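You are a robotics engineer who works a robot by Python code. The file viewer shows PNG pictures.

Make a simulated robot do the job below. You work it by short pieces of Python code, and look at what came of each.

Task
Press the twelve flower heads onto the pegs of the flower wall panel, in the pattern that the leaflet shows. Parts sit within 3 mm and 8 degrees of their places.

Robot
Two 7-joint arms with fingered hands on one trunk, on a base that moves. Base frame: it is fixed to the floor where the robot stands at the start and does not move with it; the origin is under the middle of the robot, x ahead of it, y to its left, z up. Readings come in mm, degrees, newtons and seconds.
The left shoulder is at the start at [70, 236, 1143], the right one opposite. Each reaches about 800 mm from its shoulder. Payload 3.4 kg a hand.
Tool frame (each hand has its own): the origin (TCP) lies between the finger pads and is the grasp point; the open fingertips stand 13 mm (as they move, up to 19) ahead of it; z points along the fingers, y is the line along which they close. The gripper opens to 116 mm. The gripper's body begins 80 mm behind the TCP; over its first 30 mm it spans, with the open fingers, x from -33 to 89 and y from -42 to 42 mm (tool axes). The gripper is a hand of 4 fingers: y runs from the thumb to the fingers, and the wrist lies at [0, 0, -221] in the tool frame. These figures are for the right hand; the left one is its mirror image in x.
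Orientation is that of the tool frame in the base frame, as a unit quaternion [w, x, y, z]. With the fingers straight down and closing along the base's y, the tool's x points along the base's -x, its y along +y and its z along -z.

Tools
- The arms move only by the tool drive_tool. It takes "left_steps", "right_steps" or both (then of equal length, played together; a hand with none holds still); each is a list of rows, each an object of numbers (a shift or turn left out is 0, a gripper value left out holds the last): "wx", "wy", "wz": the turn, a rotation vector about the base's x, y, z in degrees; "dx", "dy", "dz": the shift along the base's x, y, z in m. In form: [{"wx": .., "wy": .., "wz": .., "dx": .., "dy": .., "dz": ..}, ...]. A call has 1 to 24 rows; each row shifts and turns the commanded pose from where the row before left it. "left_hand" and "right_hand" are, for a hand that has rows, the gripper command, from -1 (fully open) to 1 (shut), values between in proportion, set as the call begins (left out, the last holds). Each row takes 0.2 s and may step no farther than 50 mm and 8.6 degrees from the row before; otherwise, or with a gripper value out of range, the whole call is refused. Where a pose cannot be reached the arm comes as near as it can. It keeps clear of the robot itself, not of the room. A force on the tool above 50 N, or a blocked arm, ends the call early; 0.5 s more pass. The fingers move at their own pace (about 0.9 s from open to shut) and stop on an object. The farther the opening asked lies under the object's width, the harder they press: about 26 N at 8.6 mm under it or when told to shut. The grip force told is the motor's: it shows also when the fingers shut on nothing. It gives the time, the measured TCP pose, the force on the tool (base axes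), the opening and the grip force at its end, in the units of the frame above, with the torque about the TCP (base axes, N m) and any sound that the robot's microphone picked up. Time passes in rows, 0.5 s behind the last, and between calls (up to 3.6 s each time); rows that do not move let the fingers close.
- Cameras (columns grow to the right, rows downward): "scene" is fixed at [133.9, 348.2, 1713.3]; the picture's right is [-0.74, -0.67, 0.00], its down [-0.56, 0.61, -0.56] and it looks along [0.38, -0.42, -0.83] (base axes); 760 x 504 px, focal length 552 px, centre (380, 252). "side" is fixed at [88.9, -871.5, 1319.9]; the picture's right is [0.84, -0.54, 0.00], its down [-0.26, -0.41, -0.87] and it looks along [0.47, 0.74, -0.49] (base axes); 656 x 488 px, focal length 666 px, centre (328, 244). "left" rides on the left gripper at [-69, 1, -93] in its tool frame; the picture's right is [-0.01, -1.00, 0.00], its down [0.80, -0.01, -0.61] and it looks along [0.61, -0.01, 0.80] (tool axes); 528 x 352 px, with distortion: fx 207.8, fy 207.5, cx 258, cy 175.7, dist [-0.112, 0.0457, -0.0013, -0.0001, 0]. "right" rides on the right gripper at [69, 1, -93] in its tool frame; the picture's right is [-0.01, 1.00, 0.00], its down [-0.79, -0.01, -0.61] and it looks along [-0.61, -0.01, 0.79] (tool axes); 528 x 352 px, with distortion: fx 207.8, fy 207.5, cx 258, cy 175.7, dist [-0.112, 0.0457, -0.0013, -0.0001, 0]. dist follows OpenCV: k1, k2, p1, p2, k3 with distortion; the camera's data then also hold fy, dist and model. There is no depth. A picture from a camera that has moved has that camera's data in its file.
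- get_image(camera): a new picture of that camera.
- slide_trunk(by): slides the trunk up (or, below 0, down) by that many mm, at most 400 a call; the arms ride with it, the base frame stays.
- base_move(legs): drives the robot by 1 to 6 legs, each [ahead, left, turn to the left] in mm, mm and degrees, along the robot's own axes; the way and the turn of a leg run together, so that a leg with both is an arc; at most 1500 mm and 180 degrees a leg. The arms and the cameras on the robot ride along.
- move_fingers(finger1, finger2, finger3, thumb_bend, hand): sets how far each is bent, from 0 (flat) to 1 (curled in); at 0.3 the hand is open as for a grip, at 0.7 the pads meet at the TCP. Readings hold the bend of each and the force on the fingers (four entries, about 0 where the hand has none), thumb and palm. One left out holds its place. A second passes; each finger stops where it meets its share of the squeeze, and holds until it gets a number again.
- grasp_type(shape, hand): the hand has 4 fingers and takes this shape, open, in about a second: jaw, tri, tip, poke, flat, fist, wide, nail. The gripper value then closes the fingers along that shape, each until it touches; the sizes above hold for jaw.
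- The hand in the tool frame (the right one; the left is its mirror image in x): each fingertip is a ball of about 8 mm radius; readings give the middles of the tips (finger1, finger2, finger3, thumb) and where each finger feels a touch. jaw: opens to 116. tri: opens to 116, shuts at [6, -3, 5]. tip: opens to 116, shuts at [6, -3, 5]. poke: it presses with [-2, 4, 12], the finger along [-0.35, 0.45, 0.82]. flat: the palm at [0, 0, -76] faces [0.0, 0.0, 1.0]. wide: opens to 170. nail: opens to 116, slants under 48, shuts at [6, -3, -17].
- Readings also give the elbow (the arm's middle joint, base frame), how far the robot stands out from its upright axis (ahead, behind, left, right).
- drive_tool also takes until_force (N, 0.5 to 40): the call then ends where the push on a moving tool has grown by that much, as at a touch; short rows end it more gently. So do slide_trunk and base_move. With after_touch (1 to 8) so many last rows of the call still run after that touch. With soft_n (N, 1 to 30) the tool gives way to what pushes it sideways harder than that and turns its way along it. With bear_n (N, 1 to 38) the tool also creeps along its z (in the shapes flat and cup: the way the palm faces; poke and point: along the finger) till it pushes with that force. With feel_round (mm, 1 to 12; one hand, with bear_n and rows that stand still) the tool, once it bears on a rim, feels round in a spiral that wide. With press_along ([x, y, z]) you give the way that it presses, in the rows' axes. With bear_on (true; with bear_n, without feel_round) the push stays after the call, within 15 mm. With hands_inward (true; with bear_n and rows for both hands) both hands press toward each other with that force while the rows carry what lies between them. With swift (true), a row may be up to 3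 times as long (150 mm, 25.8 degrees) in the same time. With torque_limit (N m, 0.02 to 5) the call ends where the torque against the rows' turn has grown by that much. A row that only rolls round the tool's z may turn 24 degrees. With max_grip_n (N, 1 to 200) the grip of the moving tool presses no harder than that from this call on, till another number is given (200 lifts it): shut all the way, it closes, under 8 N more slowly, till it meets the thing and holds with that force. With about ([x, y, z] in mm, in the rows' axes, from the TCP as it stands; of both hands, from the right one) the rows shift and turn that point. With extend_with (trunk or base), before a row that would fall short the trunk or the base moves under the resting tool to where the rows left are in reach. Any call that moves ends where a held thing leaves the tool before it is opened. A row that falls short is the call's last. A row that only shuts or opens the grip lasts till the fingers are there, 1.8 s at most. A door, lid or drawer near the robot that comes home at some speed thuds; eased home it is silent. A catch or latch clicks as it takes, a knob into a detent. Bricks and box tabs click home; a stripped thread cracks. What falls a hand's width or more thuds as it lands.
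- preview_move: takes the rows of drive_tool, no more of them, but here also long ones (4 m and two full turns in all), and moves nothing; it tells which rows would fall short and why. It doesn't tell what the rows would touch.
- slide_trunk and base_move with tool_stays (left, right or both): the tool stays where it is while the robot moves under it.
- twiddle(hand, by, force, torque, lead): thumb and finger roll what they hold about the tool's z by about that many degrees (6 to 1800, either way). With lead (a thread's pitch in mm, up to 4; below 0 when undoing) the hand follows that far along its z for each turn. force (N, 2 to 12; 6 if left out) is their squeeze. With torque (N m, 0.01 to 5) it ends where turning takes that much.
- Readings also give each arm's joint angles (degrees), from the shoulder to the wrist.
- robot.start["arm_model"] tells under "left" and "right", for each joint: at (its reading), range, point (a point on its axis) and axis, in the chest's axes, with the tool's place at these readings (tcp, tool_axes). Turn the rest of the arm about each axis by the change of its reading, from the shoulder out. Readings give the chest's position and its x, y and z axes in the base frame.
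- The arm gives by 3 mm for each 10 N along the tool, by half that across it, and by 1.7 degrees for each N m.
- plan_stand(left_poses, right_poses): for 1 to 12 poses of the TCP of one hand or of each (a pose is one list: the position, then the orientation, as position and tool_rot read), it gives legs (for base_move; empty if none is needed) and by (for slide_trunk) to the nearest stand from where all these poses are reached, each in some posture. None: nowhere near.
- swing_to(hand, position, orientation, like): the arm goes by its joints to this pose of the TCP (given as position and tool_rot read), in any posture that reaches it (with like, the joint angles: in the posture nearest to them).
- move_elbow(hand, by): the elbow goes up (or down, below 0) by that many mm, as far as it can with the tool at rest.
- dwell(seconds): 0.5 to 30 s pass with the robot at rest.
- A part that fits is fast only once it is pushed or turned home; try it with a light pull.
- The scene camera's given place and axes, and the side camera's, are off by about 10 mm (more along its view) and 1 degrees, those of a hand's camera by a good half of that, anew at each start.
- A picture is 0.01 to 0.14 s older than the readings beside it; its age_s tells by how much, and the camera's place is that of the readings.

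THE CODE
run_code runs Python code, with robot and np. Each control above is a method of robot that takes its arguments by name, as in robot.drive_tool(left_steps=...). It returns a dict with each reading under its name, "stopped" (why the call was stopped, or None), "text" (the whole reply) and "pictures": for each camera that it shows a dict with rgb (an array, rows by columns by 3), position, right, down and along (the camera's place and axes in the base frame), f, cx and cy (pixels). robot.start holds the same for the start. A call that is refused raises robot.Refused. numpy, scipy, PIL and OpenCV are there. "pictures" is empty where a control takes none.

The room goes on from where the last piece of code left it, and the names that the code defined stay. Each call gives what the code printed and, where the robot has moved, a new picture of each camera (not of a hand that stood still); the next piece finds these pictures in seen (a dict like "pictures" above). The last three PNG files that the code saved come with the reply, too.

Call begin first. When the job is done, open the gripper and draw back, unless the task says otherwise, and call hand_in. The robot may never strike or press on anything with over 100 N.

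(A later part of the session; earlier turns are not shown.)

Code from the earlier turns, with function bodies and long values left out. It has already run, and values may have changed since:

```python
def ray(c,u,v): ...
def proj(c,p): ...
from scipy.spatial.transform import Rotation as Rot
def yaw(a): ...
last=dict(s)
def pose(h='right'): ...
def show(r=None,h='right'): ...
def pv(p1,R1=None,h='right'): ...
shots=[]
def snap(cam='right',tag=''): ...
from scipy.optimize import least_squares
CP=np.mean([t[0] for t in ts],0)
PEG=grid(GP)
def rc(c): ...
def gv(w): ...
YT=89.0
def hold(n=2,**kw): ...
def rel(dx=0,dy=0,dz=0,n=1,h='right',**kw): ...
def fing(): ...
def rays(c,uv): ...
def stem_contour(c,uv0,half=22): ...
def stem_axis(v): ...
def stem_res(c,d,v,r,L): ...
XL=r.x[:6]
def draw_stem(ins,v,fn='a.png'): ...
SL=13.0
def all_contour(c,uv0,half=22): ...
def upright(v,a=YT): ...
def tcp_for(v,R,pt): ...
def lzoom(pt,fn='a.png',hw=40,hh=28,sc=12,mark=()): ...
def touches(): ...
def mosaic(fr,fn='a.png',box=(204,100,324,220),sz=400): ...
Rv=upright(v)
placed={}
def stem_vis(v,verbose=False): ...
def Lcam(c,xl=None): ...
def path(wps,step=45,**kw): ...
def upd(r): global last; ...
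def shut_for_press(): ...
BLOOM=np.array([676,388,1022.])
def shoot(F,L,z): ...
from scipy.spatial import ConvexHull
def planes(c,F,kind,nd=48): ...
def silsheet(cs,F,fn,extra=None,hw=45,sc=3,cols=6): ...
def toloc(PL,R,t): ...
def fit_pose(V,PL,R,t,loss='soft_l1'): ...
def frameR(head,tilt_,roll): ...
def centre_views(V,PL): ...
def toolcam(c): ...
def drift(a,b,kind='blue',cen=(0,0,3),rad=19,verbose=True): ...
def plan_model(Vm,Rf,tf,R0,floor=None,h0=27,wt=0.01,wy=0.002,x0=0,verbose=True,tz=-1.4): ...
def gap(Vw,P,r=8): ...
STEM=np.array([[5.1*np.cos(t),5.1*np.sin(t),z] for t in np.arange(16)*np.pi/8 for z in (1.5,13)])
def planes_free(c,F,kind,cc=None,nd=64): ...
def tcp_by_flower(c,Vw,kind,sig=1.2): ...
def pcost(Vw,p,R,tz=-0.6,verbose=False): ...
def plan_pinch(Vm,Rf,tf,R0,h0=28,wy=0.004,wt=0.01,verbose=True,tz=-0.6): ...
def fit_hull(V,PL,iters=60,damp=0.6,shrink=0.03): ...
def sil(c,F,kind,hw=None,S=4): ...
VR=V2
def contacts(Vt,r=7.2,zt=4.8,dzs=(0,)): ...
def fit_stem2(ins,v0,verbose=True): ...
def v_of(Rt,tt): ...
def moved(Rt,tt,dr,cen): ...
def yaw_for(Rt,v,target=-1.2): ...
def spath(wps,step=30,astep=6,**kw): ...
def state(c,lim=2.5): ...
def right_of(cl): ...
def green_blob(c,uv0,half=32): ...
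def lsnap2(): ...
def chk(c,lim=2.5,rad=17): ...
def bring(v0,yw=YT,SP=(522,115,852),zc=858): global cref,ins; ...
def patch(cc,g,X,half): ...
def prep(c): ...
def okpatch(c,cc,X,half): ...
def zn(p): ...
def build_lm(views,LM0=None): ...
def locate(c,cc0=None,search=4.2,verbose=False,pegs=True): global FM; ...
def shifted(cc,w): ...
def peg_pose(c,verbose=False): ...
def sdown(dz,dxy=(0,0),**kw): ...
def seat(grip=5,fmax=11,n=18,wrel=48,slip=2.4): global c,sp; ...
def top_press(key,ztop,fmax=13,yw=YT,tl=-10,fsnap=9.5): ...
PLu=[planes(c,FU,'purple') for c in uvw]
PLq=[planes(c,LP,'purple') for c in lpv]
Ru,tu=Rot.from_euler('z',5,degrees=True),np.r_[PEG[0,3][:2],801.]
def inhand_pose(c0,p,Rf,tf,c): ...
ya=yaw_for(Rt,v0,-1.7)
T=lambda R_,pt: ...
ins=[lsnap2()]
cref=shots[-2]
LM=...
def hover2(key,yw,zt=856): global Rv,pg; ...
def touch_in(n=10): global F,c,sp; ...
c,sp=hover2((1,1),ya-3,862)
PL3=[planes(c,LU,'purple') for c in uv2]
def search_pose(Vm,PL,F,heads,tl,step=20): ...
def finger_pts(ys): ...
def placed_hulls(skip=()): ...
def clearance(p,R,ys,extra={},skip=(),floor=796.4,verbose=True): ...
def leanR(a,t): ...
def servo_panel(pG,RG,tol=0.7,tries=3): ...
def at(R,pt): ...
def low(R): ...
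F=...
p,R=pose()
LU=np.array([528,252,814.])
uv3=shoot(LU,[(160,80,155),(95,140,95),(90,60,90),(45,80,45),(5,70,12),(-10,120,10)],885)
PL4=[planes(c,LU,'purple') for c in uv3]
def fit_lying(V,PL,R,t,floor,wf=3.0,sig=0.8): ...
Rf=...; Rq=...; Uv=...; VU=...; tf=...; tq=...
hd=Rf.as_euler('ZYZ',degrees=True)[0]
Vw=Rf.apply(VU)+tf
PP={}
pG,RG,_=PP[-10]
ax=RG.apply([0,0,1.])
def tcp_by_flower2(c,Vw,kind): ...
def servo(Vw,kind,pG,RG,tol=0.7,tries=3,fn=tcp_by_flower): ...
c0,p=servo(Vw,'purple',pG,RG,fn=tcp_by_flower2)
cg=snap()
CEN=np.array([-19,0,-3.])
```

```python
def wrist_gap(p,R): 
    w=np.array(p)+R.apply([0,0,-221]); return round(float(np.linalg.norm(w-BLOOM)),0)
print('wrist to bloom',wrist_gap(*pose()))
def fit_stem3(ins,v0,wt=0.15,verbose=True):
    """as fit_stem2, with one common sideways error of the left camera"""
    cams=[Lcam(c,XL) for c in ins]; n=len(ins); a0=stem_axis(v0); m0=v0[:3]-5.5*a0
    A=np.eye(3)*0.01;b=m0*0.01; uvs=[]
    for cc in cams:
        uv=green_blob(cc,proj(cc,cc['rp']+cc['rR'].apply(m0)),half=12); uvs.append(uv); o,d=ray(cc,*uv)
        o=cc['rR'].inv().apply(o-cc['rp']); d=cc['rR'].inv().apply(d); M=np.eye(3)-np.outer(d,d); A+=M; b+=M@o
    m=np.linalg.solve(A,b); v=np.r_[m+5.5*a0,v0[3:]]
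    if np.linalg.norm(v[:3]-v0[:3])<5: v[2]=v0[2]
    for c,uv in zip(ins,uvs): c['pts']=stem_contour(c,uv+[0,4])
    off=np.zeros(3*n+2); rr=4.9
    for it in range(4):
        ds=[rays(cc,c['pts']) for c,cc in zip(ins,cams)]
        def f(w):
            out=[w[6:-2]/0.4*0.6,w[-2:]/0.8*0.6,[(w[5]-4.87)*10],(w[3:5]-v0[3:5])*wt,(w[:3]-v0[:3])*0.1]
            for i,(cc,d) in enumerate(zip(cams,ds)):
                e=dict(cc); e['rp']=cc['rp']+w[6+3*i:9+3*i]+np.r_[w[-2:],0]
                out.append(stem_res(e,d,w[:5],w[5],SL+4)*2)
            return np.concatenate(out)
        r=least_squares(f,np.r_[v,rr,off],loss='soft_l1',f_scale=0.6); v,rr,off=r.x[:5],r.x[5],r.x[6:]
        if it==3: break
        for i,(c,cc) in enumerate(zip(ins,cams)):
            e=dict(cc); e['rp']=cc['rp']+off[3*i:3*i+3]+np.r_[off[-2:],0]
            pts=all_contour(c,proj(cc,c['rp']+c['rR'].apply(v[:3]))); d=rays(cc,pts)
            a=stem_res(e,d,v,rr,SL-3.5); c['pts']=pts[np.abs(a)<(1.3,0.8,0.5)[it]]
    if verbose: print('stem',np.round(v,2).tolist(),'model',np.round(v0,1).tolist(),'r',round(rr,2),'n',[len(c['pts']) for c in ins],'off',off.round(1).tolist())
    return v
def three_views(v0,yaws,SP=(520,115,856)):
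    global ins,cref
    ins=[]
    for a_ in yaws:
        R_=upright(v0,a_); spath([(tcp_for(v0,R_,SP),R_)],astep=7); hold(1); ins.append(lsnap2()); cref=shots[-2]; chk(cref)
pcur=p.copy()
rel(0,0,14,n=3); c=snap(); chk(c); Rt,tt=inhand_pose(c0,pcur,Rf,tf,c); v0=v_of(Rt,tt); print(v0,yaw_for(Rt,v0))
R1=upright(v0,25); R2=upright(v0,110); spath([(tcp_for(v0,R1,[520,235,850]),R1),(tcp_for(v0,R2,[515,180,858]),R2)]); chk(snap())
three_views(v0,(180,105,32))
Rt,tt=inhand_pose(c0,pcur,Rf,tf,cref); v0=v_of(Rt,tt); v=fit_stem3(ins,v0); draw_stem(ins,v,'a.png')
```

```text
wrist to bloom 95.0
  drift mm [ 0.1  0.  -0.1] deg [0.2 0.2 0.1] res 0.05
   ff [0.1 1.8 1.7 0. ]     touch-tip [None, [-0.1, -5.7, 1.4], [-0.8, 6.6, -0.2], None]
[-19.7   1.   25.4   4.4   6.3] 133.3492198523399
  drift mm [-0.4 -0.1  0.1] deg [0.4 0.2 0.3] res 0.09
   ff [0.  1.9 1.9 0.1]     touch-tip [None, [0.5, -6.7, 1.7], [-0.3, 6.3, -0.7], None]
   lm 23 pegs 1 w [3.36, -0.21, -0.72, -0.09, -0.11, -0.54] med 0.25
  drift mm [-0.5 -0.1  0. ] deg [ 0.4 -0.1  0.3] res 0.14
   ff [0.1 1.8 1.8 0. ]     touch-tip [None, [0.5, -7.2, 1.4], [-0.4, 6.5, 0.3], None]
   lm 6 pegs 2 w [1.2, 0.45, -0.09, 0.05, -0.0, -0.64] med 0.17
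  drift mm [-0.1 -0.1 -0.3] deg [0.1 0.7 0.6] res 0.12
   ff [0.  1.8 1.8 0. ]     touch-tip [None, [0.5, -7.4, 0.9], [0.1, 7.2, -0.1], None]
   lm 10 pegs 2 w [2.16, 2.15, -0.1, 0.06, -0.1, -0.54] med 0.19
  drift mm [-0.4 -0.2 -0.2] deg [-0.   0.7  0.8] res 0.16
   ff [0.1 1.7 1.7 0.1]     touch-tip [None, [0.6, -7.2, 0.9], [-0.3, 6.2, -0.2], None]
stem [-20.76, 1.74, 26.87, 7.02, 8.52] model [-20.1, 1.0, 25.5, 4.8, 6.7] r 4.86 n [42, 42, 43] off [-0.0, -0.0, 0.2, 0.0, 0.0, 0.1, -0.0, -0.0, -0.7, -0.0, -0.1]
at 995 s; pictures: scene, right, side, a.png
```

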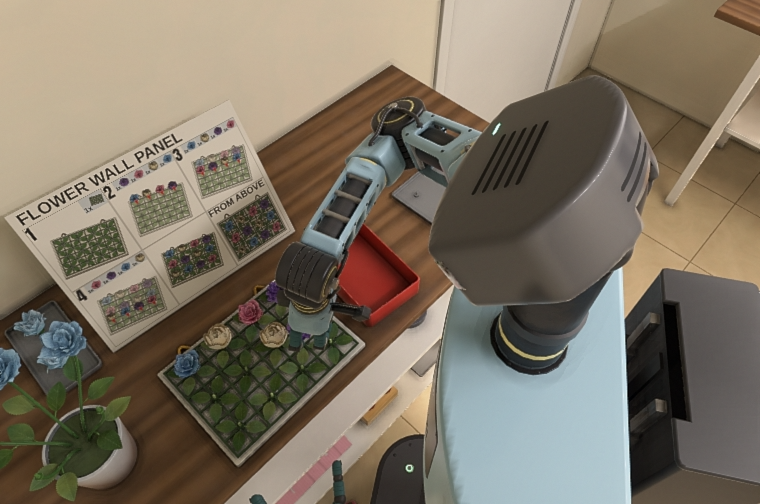

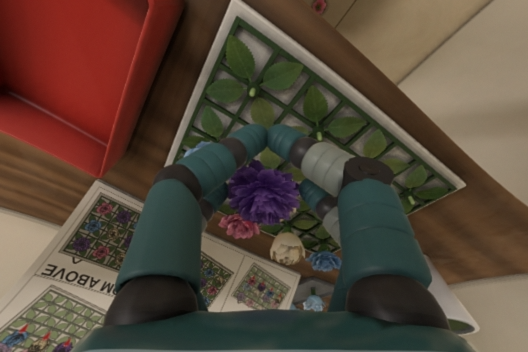

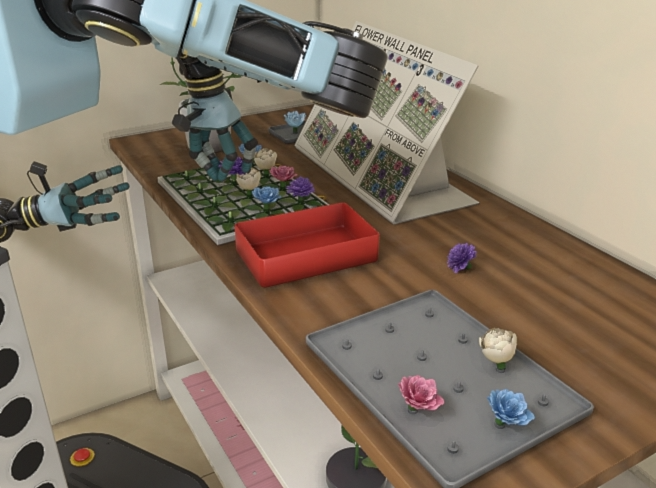

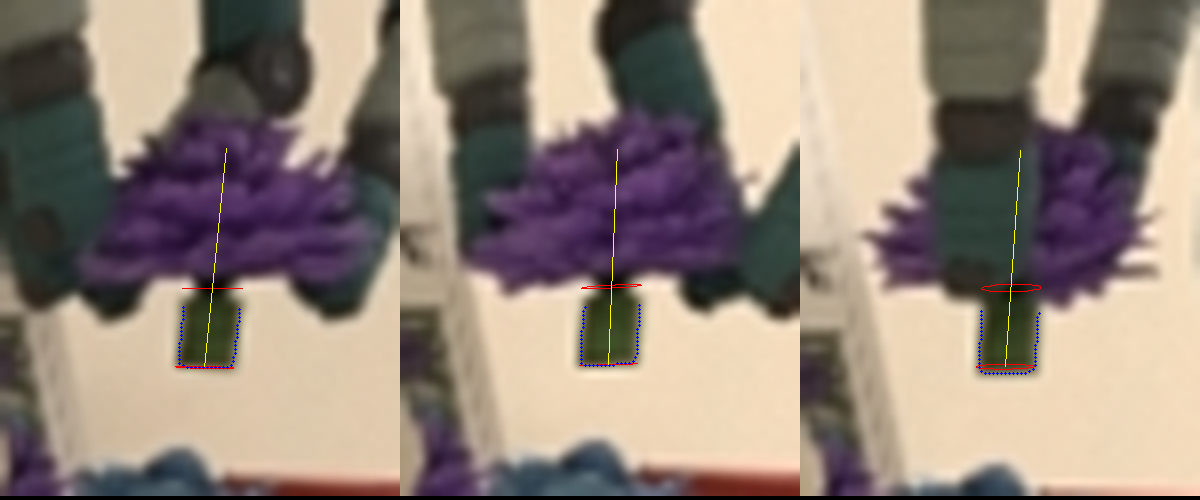

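```python
pg=PEG[1,1]
for a_ in (10,20,30,40,50,133,150):
    R_=upright(v,a_); p_=tcp_for(v,R_,[pg[0],pg[1],803]); print(a_,end=''); clearance(p_,R_,[7,30,30,7],skip=[(1,1)]); print('   ',end=''); clearance(p_,R_,[34]*4,skip=[(1,1)])
```

```text
10  clear {(1, 2): 3.4, 'floor': 14.4}
     clear {(1, 2): 0.4, 'floor': 10.4}
20  clear {(1, 2): 4.5, 'floor': 14.4}
     clear {(1, 2): 1.3, 'floor': 10.4}
30  clear {(1, 2): 6.9, 'floor': 14.4}
     clear {(1, 2): -8.1, ('peg', 2, 1): 8.5, 'floor': 10.4}
40  clear {(1, 2): 0.1, 'floor': 14.4}
     clear {(0, 1): 27.4, (1, 2): -16.5, ('peg', 2, 1): 5.9, 'floor': 10.4}
50  clear {(0, 1): 22.6, (1, 2): -6.1, 'floor': 14.4}
     clear {(0, 1): 21.4, (1, 2): -19.5, ('peg', 2, 1): 8.9, 'floor': 10.4}
133  clear {(0, 2): 22.4, (0, 1): -1.7, (1, 2): -16.1, 'floor': 14.4}
     clear {(0, 1): -18.1, (1, 2): -26.0, 'floor': 10.4}
150  clear {(0, 2): 15.8, (0, 1): -9.6, (1, 2): -5.9, 'floor': 14.4}
     clear {(0, 2): 21.0, (0, 1): -15.2, (1, 2): -17.2, 'floor': 10.4}
at 995 s; pictures: none, as the robot has not moved
```

```python
ya=18; R1=upright(v,ya); spath([(tcp_for(v,R1,[512,170,862]),R1),(tcp_for(v,R1,[540,222,862]),R1)])
W0=np.array([2.8,0.8,-0.2,0,-0.04,-0.57])
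c,sp=hover2((1,1),ya,858)
lzoom(pg+[0,0,8],'b.png',hw=20,hh=20,sc=18,mark=[pg,sp]); chk(c);
```

```text
, [-19.0, 30.1, 4.2], [-18.9, -30.3, 5.3], [18.7, -4.7, 4.4]]
right_touch: [-, [-18.9, 23.5, 5.7], [-19.2, -24.1, 4.9], -]
right_joint angles: [41.0, 30.9, -64.1, 122.8, -134.7, 114.9, 173.1]
right_elbow: [519.1, -113.0, 1026.4]
right hand out of reach, approached as far as the arm can: row 3 (row 3: joint 6, 7 at its end (1 is at the shoulder); short by 11.0 mm and 3.0 degrees)
right joints allow a turn about the tool's z of: [0.0, -360.0]
trunk travel left (down, up): [-715.0, 225.0]
robot x, y, heading: [125.7, 73.4, 30.2]
stands out: [390.0, 263.0, 483.0, 423.0]
chest position: [132.1, 72.1, 1208.4]
chest axes: [[0.8646, 0.5024, -0.0015], [-0.5024, 0.8646, -0.0003], [0.0011, 0.001, 1.0]]
Traceback (most recent call last):
  File "code160", line 1, in <module>
    ya=18; R1=upright(v,ya); spath([(tcp_for(v,R1,[512,170,862]),R1),(tcp_for(v,R1,[540,222,862]),R1)])
                             ~~~~~^^^^^^^^^^^^^^^^^^^^^^^^^^^^^^^^^^^^^^^^^^^^^^^^^^^^^^^^^^^^^^^^^^^^^
  File "code121", line 42, in spath
    if np.linalg.norm(pose()[0]-p)>8: print(last['text'][-700:]); raise RuntimeError('short')
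                                                                  ^^^^^^^^^^^^^^^^^^^^^^^^^^^
RuntimeError: short
at 998 s; pictures: scene, right, side
```

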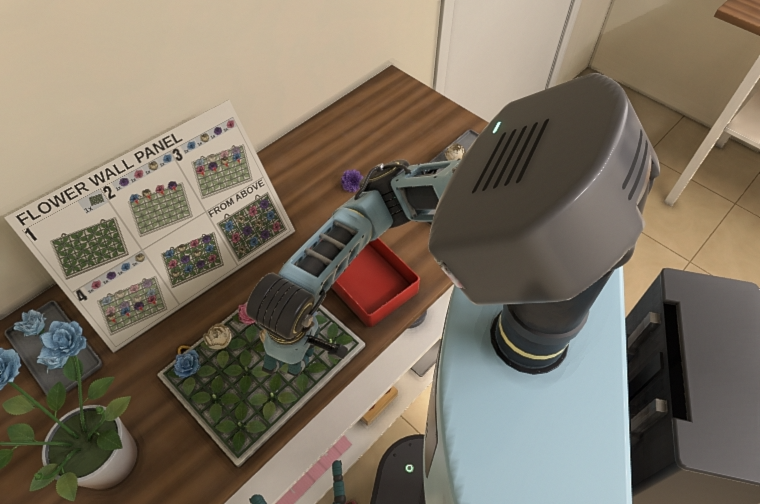

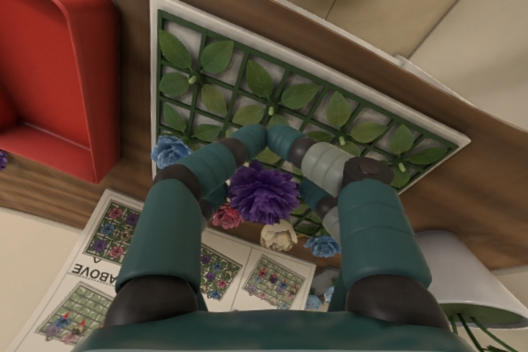

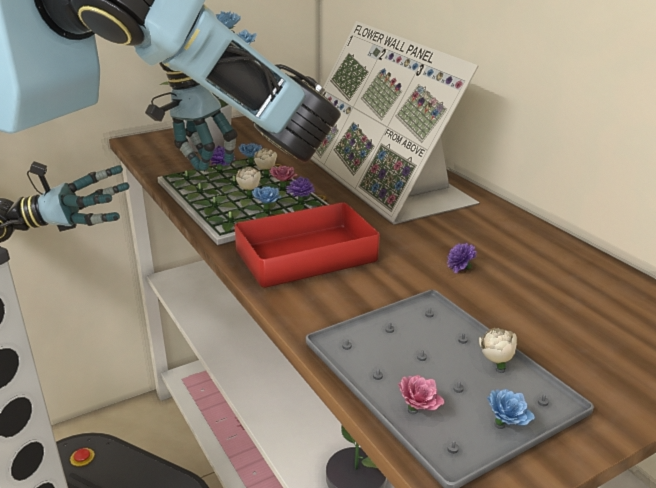

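```python
upd(robot.move_elbow(hand='right',by=140)); print(last['right_joint angles'],last['right_elbow'],pose()[0]); chk(snap())
pv(tcp_for(v,R1,[pg[0],pg[1],805]),R1)
```

```text
[41.1, 30.8, -64.2, 122.8, -134.8, 114.9, 173.2] [518.9, -112.5, 1031.0] [492.2 154.9 884.9]
  drift mm [ 0.4 -0.1 -1. ] deg [-0.4  1.4  0.8] res 0.16
   ff [0.  1.8 1.7 0. ]     touch-tip [None, [0.2, -5.8, 0.9], [-0.7, 6.2, -0.9], None]
every row is in reach
right fingertips at the last pose, as now bent (base frame): [[526.0, 214.0, 820.0], [555.0, 247.0, 821.0], [574.0, 190.0, 830.0], [530.0, 202.0, 822.0]]
at 1001 s; pictures: scene, side
```

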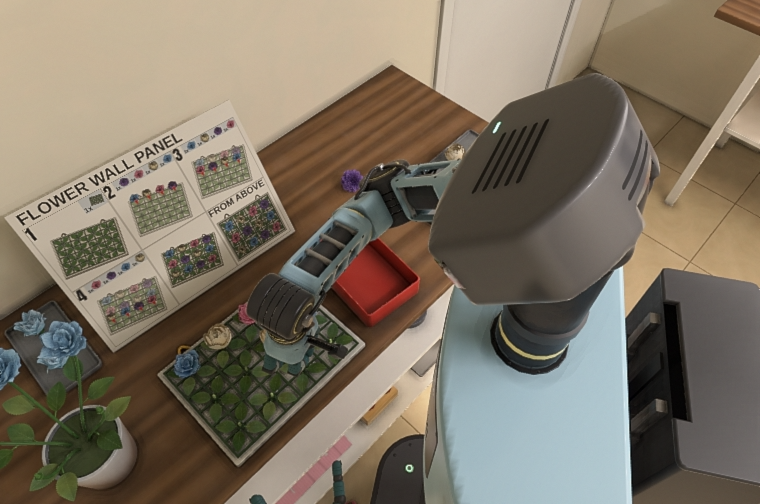

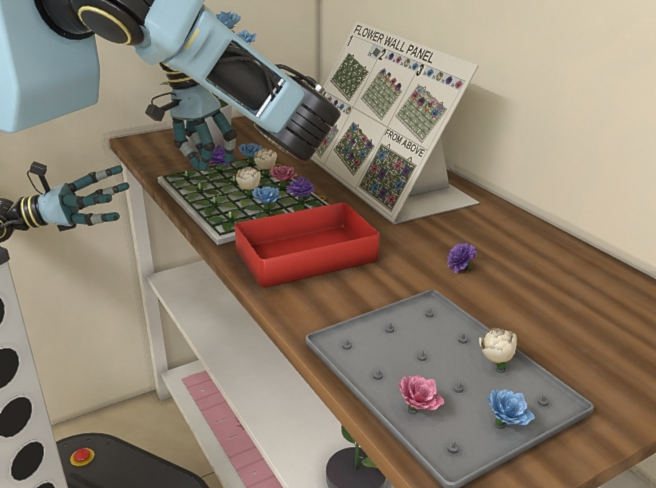

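```python
R2=upright(v,30); spath([(tcp_for(v,R2,[525,200,862]),R2),(tcp_for(v,R2,[560,222,858]),R2)]); print(last['right_joint angles'],last['right_elbow'])
upd(robot.move_elbow(hand='right',by=60)); print(last['right_joint angles'],last['right_elbow'])
W0=np.array([2.8,0.8,-0.2,0,-0.04,-0.57]); ya=20
c,sp=hover2((1,1),ya,850); print(last['right_joint angles'],(pose()[1]*Rv.inv()).as_rotvec(degrees=True))
lzoom(pg+[0,0,8],'b.png',hw=20,hh=20,sc=18,mark=[pg,sp]); chk(c);
```

```text
[48.4, 24.6, -66.0, 107.7, -135.1, 108.7, 158.1] [530.6, -75.6, 1044.7]
[63.8, 28.4, -82.1, 107.6, -122.4, 98.6, 166.5] [559.5, -71.9, 1096.8]
   lm 16 pegs 3 w [4.13, 0.22, 0.04, 0.19, -0.14, -0.52] med 0.66
hover [ 0.8  0.  13.3]
      [-0.3 -0.6 11. ]
      [0.3 0.6 9.4]
  drift mm [-0.   0.1 -0.2] deg [-0.5  0.5  0.1] res 0.1
[57.1, 25.4, -80.5, 100.4, -128.1, 97.3, 171.9] [ 0.1 -0.   0.3]
  drift mm [ 0.4 -0.  -1.1] deg [-0.8  1.4  0.8] res 0.15
   ff [0.  1.7 1.8 0.1]     touch-tip [None, [-0.6, -6.2, 0.8], [-0.2, 6.1, -0.2], None]
at 1010 s; pictures: scene, right, side, b.png
```

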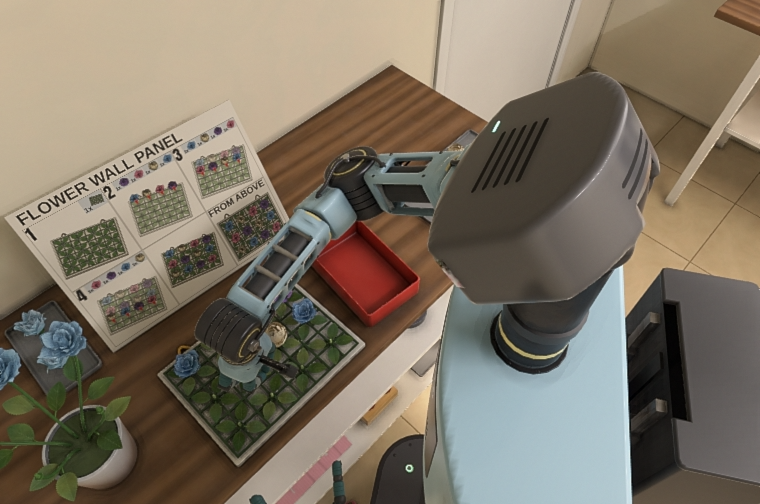

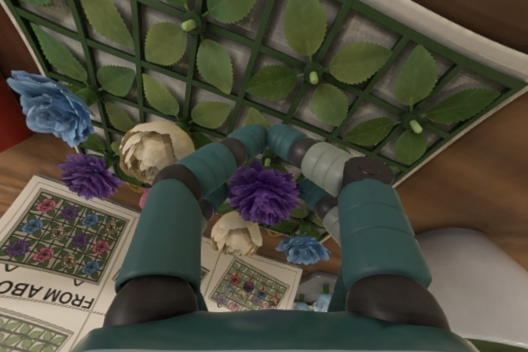

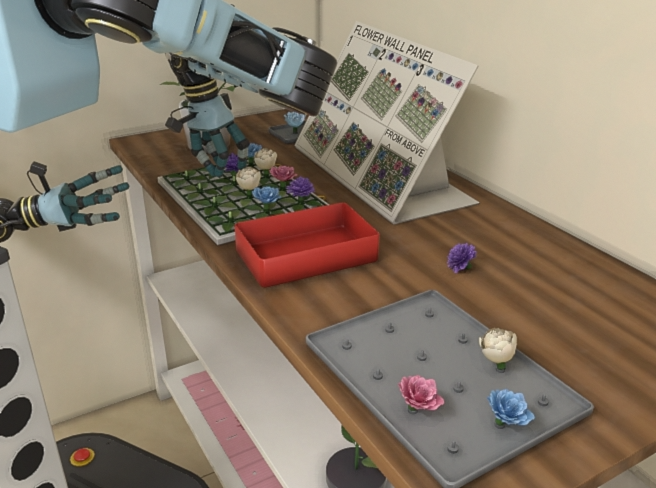

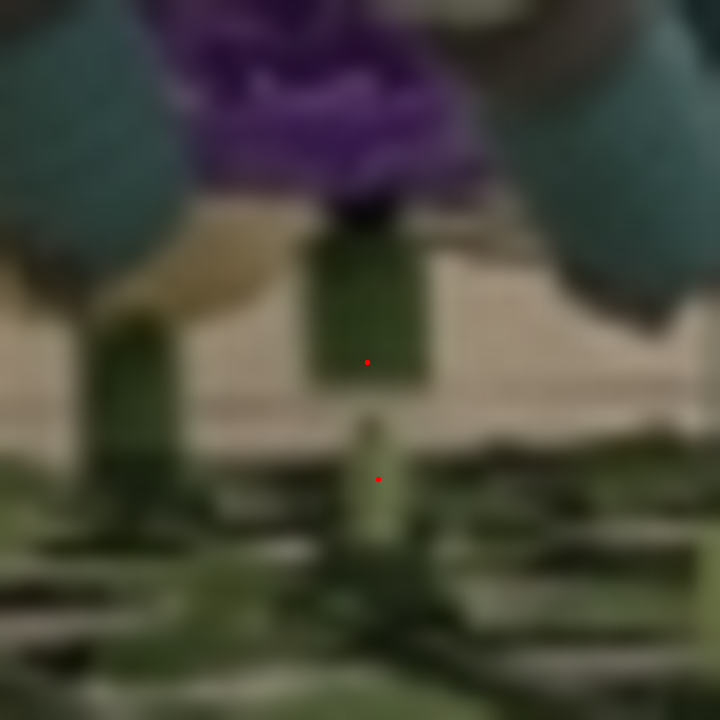

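```python
_LM=LM
for nm,L_,pg_ in (('lm',_LM,False),('pegs',[],1.5),('both',_LM,1.5)):
    LM=L_; d_,w_,n_=locate(c,pegs=pg_,verbose=True); cc=rc(c); p_=(c['tp']+c['position']-c['tR'].apply(CP))/2; M=Rot.from_rotvec(np.radians(w_[3:]))
    print(nm,(d_['position']+M.apply(p_-cc['position'])+(M*c['tR']).apply(v[:3])-pg).round(2))
for cl in ins:
    cr=right_of(cl); LM=[]; a_=peg_pose(cr); LM=_LM; print('inspection: pegs-only minus both',(a_[0]-cl['rp']).round(1),a_[2])
LM=_LM
```

```text
lm 13 pegs 0 w [4.47, 1.16, -0.27, 0.08, -0.1, -0.5] med 0.9
lm [0.3 0.7 8.8]
   lm 0 pegs 3 w [1.84, 1.38, -0.1, 0.04, -1.4, -0.54] med 0.08
pegs [ 0.1  0.7 11.3]
   lm 13 pegs 3 w [4.38, 0.81, 0.22, 0.31, -0.15, -0.59] med 0.68
both [0.3 0.6 9.4]
inspection: pegs-only minus both [ 0.1 -0.4  0.4] 1
inspection: pegs-only minus both [ 0.  0. -0.] 2
inspection: pegs-only minus both [ 0.1 -0.1 -0. ] 2
at 1010 s; pictures: none, as the robot has not moved
```

```python
v[:3]+=1.2*stem_axis(v); c,sp=stem_vis(v); cref=c; print(sp-pg)
def touch_in(n=10,hmin=3.0):
    global c,sp,F
    for it in range(n):
        e=(pg-sp)[:2]; h=sp[2]-pg[2]
        c,sp,F,dr=sdown(1.1,e*0.4 if (h>6 and np.linalg.norm(e)>0.7) else (0,0))
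        if F[2]>0.75 or np.linalg.norm(dr[:3])>0.9 or sp[2]-pg[2]<hmin: break
    return lzoom(pg+[0,0,8],'a.png',hw=20,hh=20,sc=18,mark=[pg,sp])
touch_in();
```

```text
[0.2 0.7 8. ]
stem [ 0.4 -0.2  6.6] F [ 0.1 -0.2  0.4] ff [0.1 1.7 1.7 0. ] drift [-0.1  0.   0.1] [-0. -0. -0.]
stem [0.1 0.4 5.5] F [0.2 0.1 0.4] ff [0.  1.7 1.7 0. ] drift [-0.1 -0.   0. ] [ 0. -0. -0.]
stem [-0.1  0.5  4. ] F [ 0.1 -0.2  0.4] ff [0.  1.7 2.1 0. ] drift [ 0.1 -0.1 -0.1] [ 0. -0. -0.]
stem [-0.1  0.5  4. ] F [ 0.3 -0.9  0.6] ff [0.1 1.5 2.3 0.1] drift [ 0.  -0.1 -0.1] [ 0. -0. -0.]
stem [-0.6  0.5  2.5] F [ 0.1 -0.8  1.5] ff [0.  1.5 2.5 0. ] drift [ 0.  -0.3 -0.1] [ 0. -1.  0.]
at 1018 s; pictures: scene, right, side, a.png
```

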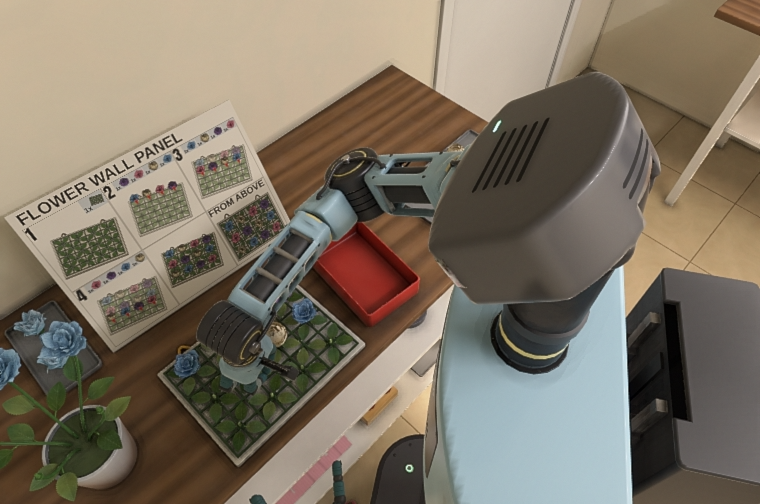

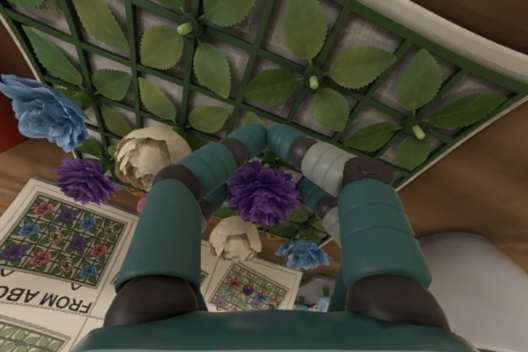

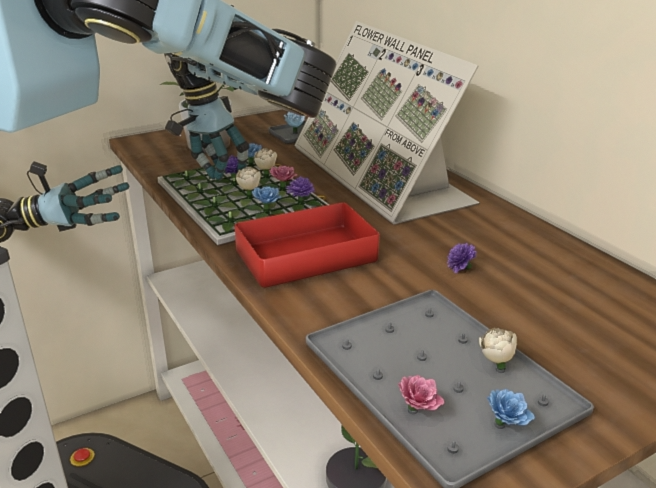

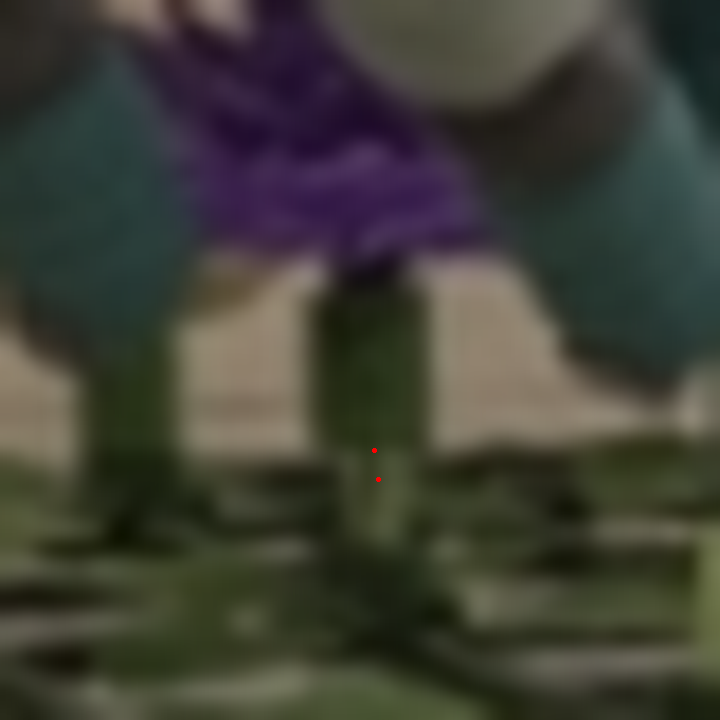

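```python
seat(5.5,fmax=8,n=5,wrel=51,slip=2.0)
```

```text
stem [-0.4  0.4  1.6] F [-0.3 -0.2  1.6] ff [0.  5.1 5.6 0. ] drift [ 0.4 -0.6 -0.9] [-1. -0.  0.]
stem [0.2 0.5 0.1] F [-0.  -1.5  2.2] ff [0.  4.9 6.4 0. ] drift [ 0.2 -0.8 -1.2] [-0. -0.  0.]
stem [-0.6  0.2 -0.7] F [-0.6 -0.8  3.2] ff [0.1 5.1 6.1 0.1] drift [ 0.6 -0.8 -1.1] [-1. -1.  0.]
stem [-0.2 -0.5 -1. ] F [-1.  -0.2  3.5] ff [0.  4.3 6.  0.1] drift [ 0.5 -0.9 -1.6] [-2. -1.  0.]
stem [-0.  -1.1 -2.6] F [-0.1 -1.7  4.4] ff [0. 4. 7. 0.] drift [ 1.1 -1.7 -3.1] [-3. -2.  1.]
     touch-tip [None, [1.0, -4.8, -1.2], [0.5, 6.4, 0.6], None]
released no snap
at 1030 s; pictures: scene, right, side, a.png
```

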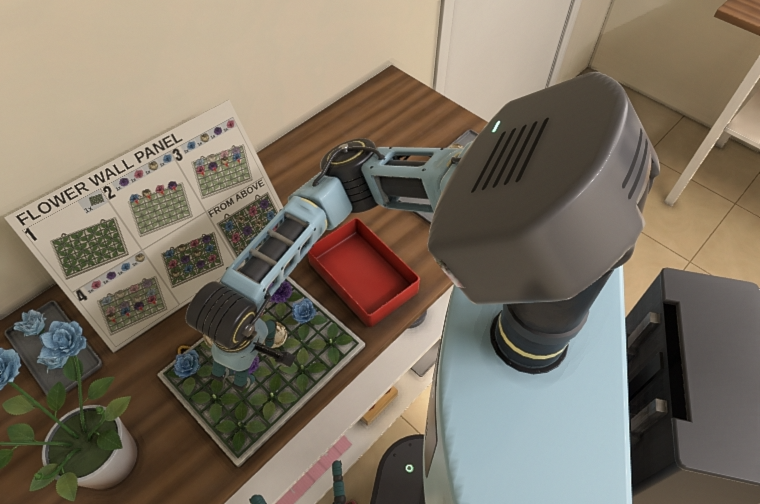

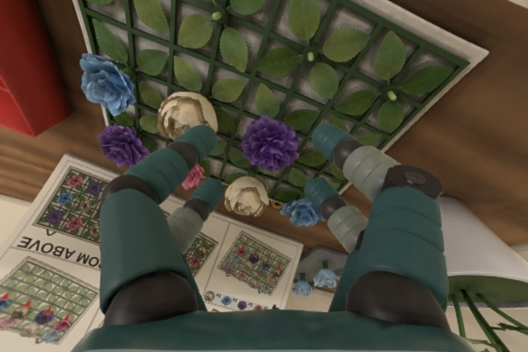

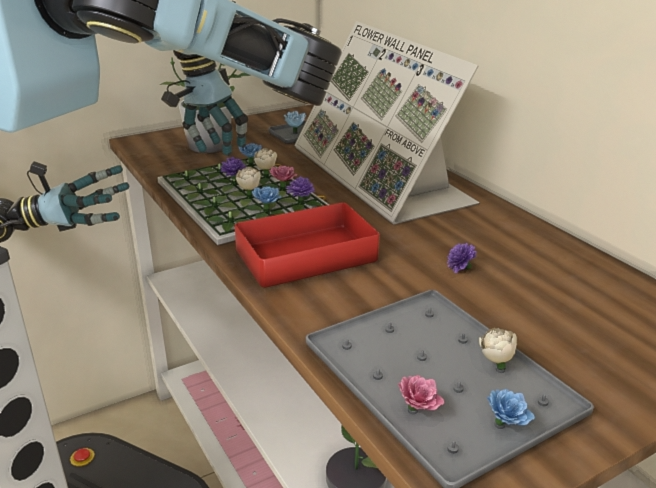

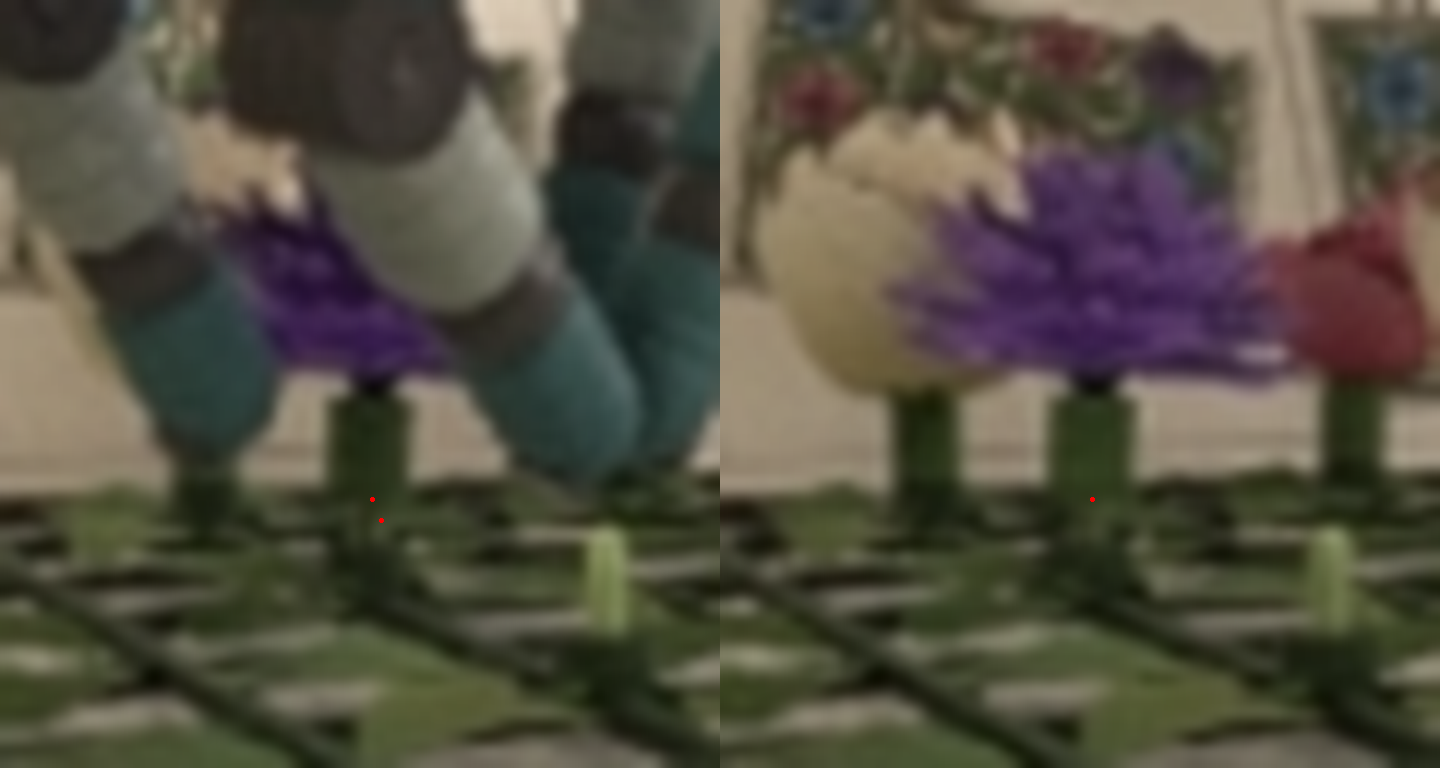

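```python
placed[(1,1)]='purple'
path([([565,235,905],yaw(YT))]); shut_for_press(); im=top_press((1,1),849); im.save('b.png'); show(); print(last['right_joint angles'])
```

```text
>>> heard: snap at 1042.1
press (pad bottom z, N) [(851.5, 1.3), (850.6, 5.3), (849.1, 6.2), (849.0, 7.6), (847.5, 6.3), (845.8, 6.4), (845.3, 9.8)] side [-0.5  0.2] off [-0.5  2.1] SNAP
right t 1044.1 p [565.2 240.5 895.4] rot [ 7.6 -7.9 88.7] F [-1.1, 0.3, -0.1] T [-0.03, 0.0, 0.02] w 0.0 g 15.7 stop None
[63.1, 34.6, -75.5, 103.4, -112.9, 83.7, 96.6]
at 1044 s; pictures: scene, right, side, b.png
```

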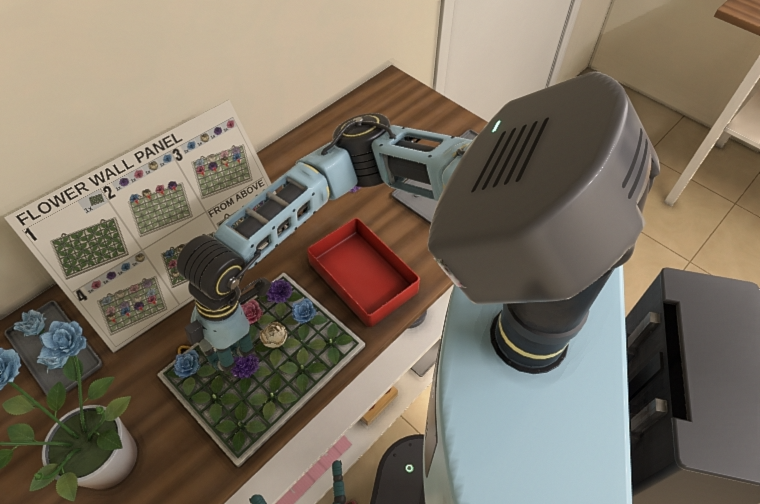

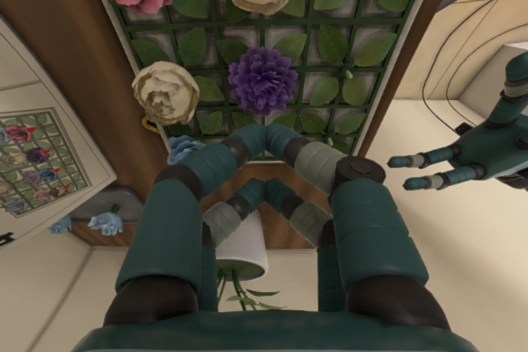

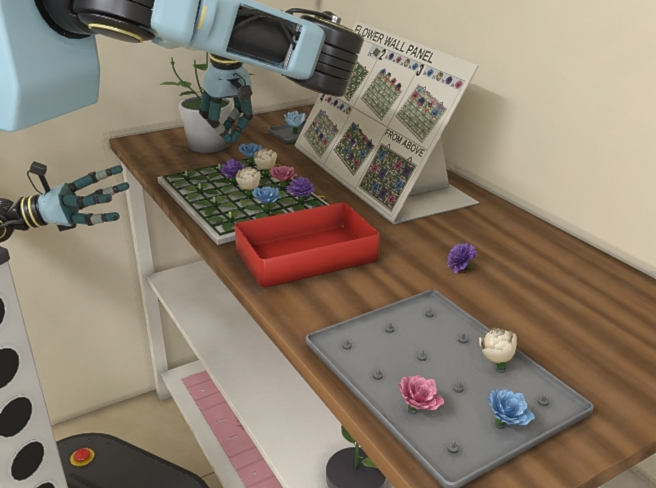

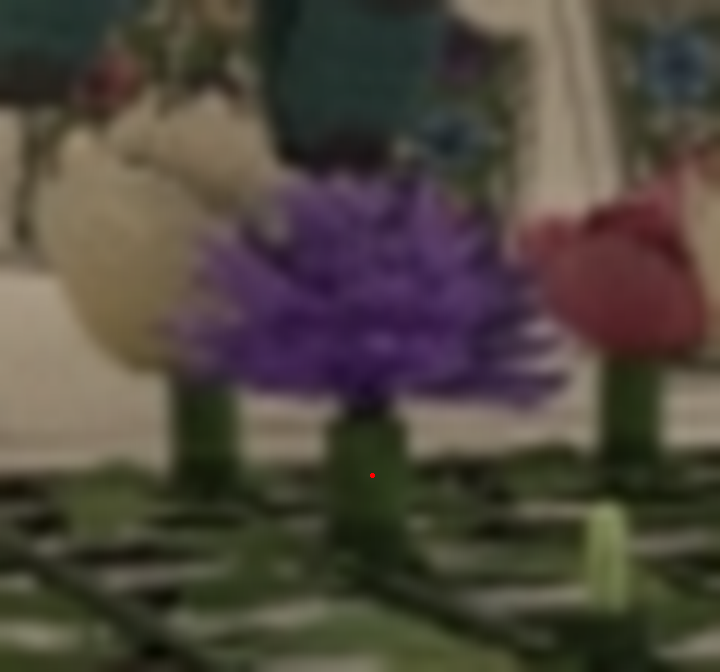

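```python
def seated_pose(key,views=None,rolls=range(-180,180,20),fn='c.png'):
    kind=placed[key]; Vm=VU if kind=='purple' else VR; F=np.r_[PEG[key][:2],827.]; t=np.r_[PEG[key][:2],801.]
    PL=[]
    for c in views: c['cc']=locate(c)[0]; PL.append(planes_free(c,F,kind))
    sc=[]
    for a_ in np.arange(-180,180,2.):
        Vw_=Rot.from_euler('z',a_,degrees=True).apply(Vm)+t; e=[]
        for N,d in PL:
            r=(N@Vw_.T).max(1)-d; r-=N@np.linalg.solve(N.T@N+2*np.eye(3),N.T@r); e.append(r)
        sc.append(np.sqrt(np.mean(np.minimum(np.concatenate(e)**2,4))))
    sc=np.array(sc); i=sc.argmin(); a_=-180+2.*i; m=np.abs((np.arange(180)-i+90)%180-90)>8
    R,t1,e=fit_pose(Vm,PL,Rot.from_euler('z',a_,degrees=True),t)
    print(key,kind,'yaw',a_,'rms',sc[i].round(2),'next',sc[m].min().round(2),'free fit',R.as_euler('xyz',degrees=True).round(0),(t1-t).round(1)); return a_
key=(1,1); pg=PEG[key]; F_=np.r_[pg[:2],827.]
rel(0,0,0,right_hand=-1,max_grip_n=3)
fy=seated_pose(key,shoot(F_,[(120,110,120),(89,50,89),(40,110,45)],890))
def turn(key,d,a0,zt=833,grip=3,w=44):
    pg=PEG[key]; R=yaw(a0); pG=np.r_[pg[:2],zt+4.8]
    path([(pG+[-3,-1,42],R)],right_hand=gv(w),max_grip_n=grip); hold(1)
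    servo_panel(pG+[0,0,18],R,tol=1,tries=1); servo_panel(pG,R,tol=0.9,tries=2)
    hold(1,right_hand=1,max_grip_n=grip); hold(1); fing(); touches(); n=int(np.ceil(abs(d)/20))
    for i in range(n):
        upd(robot.drive_tool(right_steps=[dict(wz=d/n/4)]*4,torque_limit=0.15)); F=np.array(last['right_force']); print('   F',F,'T',last['right_ft_torque'],np.array(last['right_finger forces'])[[0,1,2,4]],last['stopped'])
        if last['stopped'] or np.linalg.norm(F[:2])>5: break
        if np.linalg.norm(F[:2])>1.8: rel(F[0]*0.3,F[1]*0.3,0)
    hold(3,right_hand=gv(w)); rel(0,0,52,n=4)
for a_ in (35,60,90,120,150): clearance(np.r_[pg[:2],837.8],yaw(a_),[30]*4,skip=[key])
print(contacts(yaw(35).inv().apply(Rot.from_euler('z',fy,degrees=True).apply(VU)-[0,0,36.8])))
```

```text
(1, 1) purple yaw -110.0 rms 0.5 next 0.83 free fit [   1.    5. -111.] [0.6 1.5 0.3]
  clear {(0, 1): 5.9, (1, 2): -1.7, 'floor': 28.3}
  clear {(0, 1): -2.8, (1, 2): 10.3, 'floor': 28.3}
  clear {(0, 1): 5.4, (1, 2): 26.9, 'floor': 28.3}
  clear {(0, 1): -2.4, (1, 2): 8.7, 'floor': 28.3}
  clear {(0, 1): 10.5, (1, 2): -2.9, 'floor': 28.3}
(array([[ 19. ,  21.8, -19.9, -20. ]]), array([[[-4.2, -3.7,  4.5],
        [ 4. , -4.6,  3.8],
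        [ 4.5,  4.1,  3.9],
        [-4.7,  3.8,  3.9]]]))
at 1051 s; pictures: scene, right, side
```

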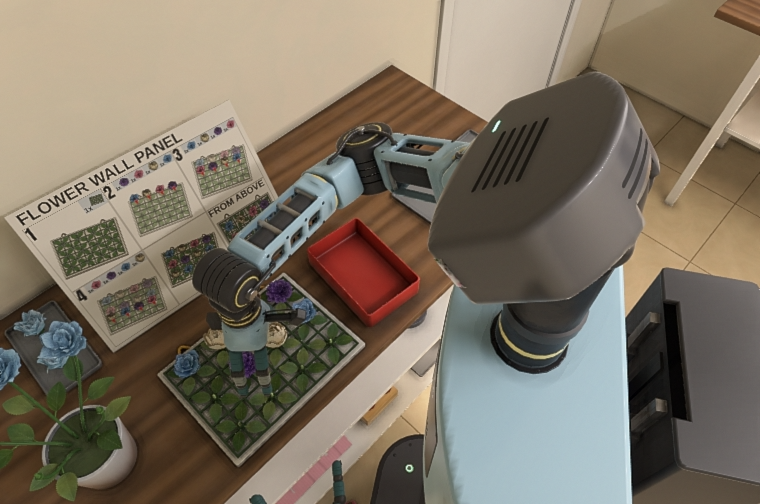

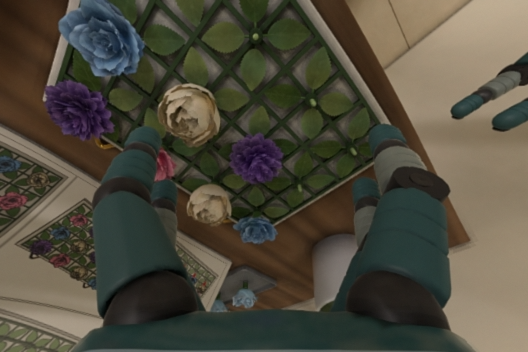

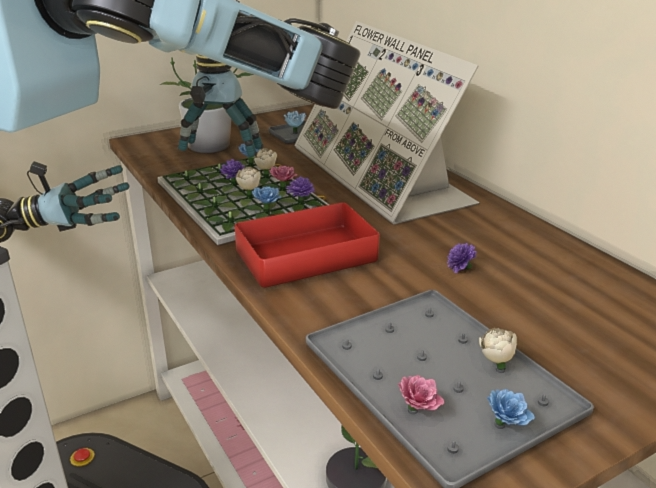

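```python
for a_ in (45,60,90,120,135,154): clearance(np.r_[pg[:2],837.3],yaw(a_),[25]*4 if a_ in(45,154) else [22]*4,skip=[key])
turn(key,109,45,zt=832.5,grip=3,w=35)
rel(0,0,0,right_hand=-1); fy=seated_pose(key,shoot(F_,[(130,110,130),(89,50,89),(40,110,45)],890))
lzoom(pg+[0,0,15],'a.png',hw=50,hh=32,sc=9,mark=[pg]);
```

```text
clear {(0, 1): 2.6, (1, 2): 3.1, 'floor': 27.8}
  clear {(0, 1): 2.2, (1, 2): 10.3, 'floor': 27.8}
  clear {(0, 1): 9.8, (1, 2): 23.3, 'floor': 27.8}
  clear {(0, 1): 2.1, (1, 2): 9.0, 'floor': 27.8}
  clear {(0, 1): 4.5, (1, 2): 3.7, 'floor': 27.8}
  clear {(0, 1): 12.4, (1, 2): 0.5, 'floor': 27.8}
   lm 15 pegs 3 w [3.39, 0.59, -0.3, 0.17, 0.06, -0.66] med 0.28
  err [  0.9   2.4 -24. ] 18
  err [-0.1  0.   0.2] 15
   lm 13 pegs 2 w [2.56, 1.03, -0.21, 0.11, 0.03, -0.61] med 0.23
  err [ -0.    0.  -17.8] 15
  err [-0.8 -0.5  0.6] 14
  err [-0.5 -0.5  0.3] 13
w 27.7 g 2.5 ff [2.2, 1.9, 1.7, 0.2, 2.8, 0.1] tips [[18.6, 21.8, 4.5], [-18.8, 23.6, 4.5], [-19.6, -22.3, 4.6], [19.1, -21.4, 5.1]] F [0.5, 0.0, 1.6] T [0.0, -0.02, 0.0]
     touch-tip [[-2.5, -4.1, 4.3], [3.1, -2.8, 4.0], [3.8, 4.3, 3.1], [-3.9, 4.2, 1.9]]
   F [0.2 0.3 2.4] T [0.02, 0.0, 0.03] [2.1 2.  2.1 2.8] None
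   F [1. 0. 2.] T [0.0, -0.01, 0.0] [2.1 2.  1.9 2.5] None
   F [-0.1  0.3  2.4] T [0.01, 0.02, -0.02] [2.  2.1 2.1 2.5] None
   F [-0.5  1.7  1.9] T [0.05, 0.05, -0.03] [1.8 2.2 2.2 2.1] None
   F [-0.4  0.4  0. ] T [0.0, 0.02, -0.02] [1.5 2.  2.1 2.2] None
   F [-1.8  0.9  2.2] T [-0.01, 0.03, -0.02] [1.4 2.5 2.2 1.9] None
(1, 1) purple yaw -4.0 rms 0.49 next 0.75 free fit [ 3.  0. -4.] [0.2 0.4 0.6]
at 1074 s; pictures: scene, side, a.png
```

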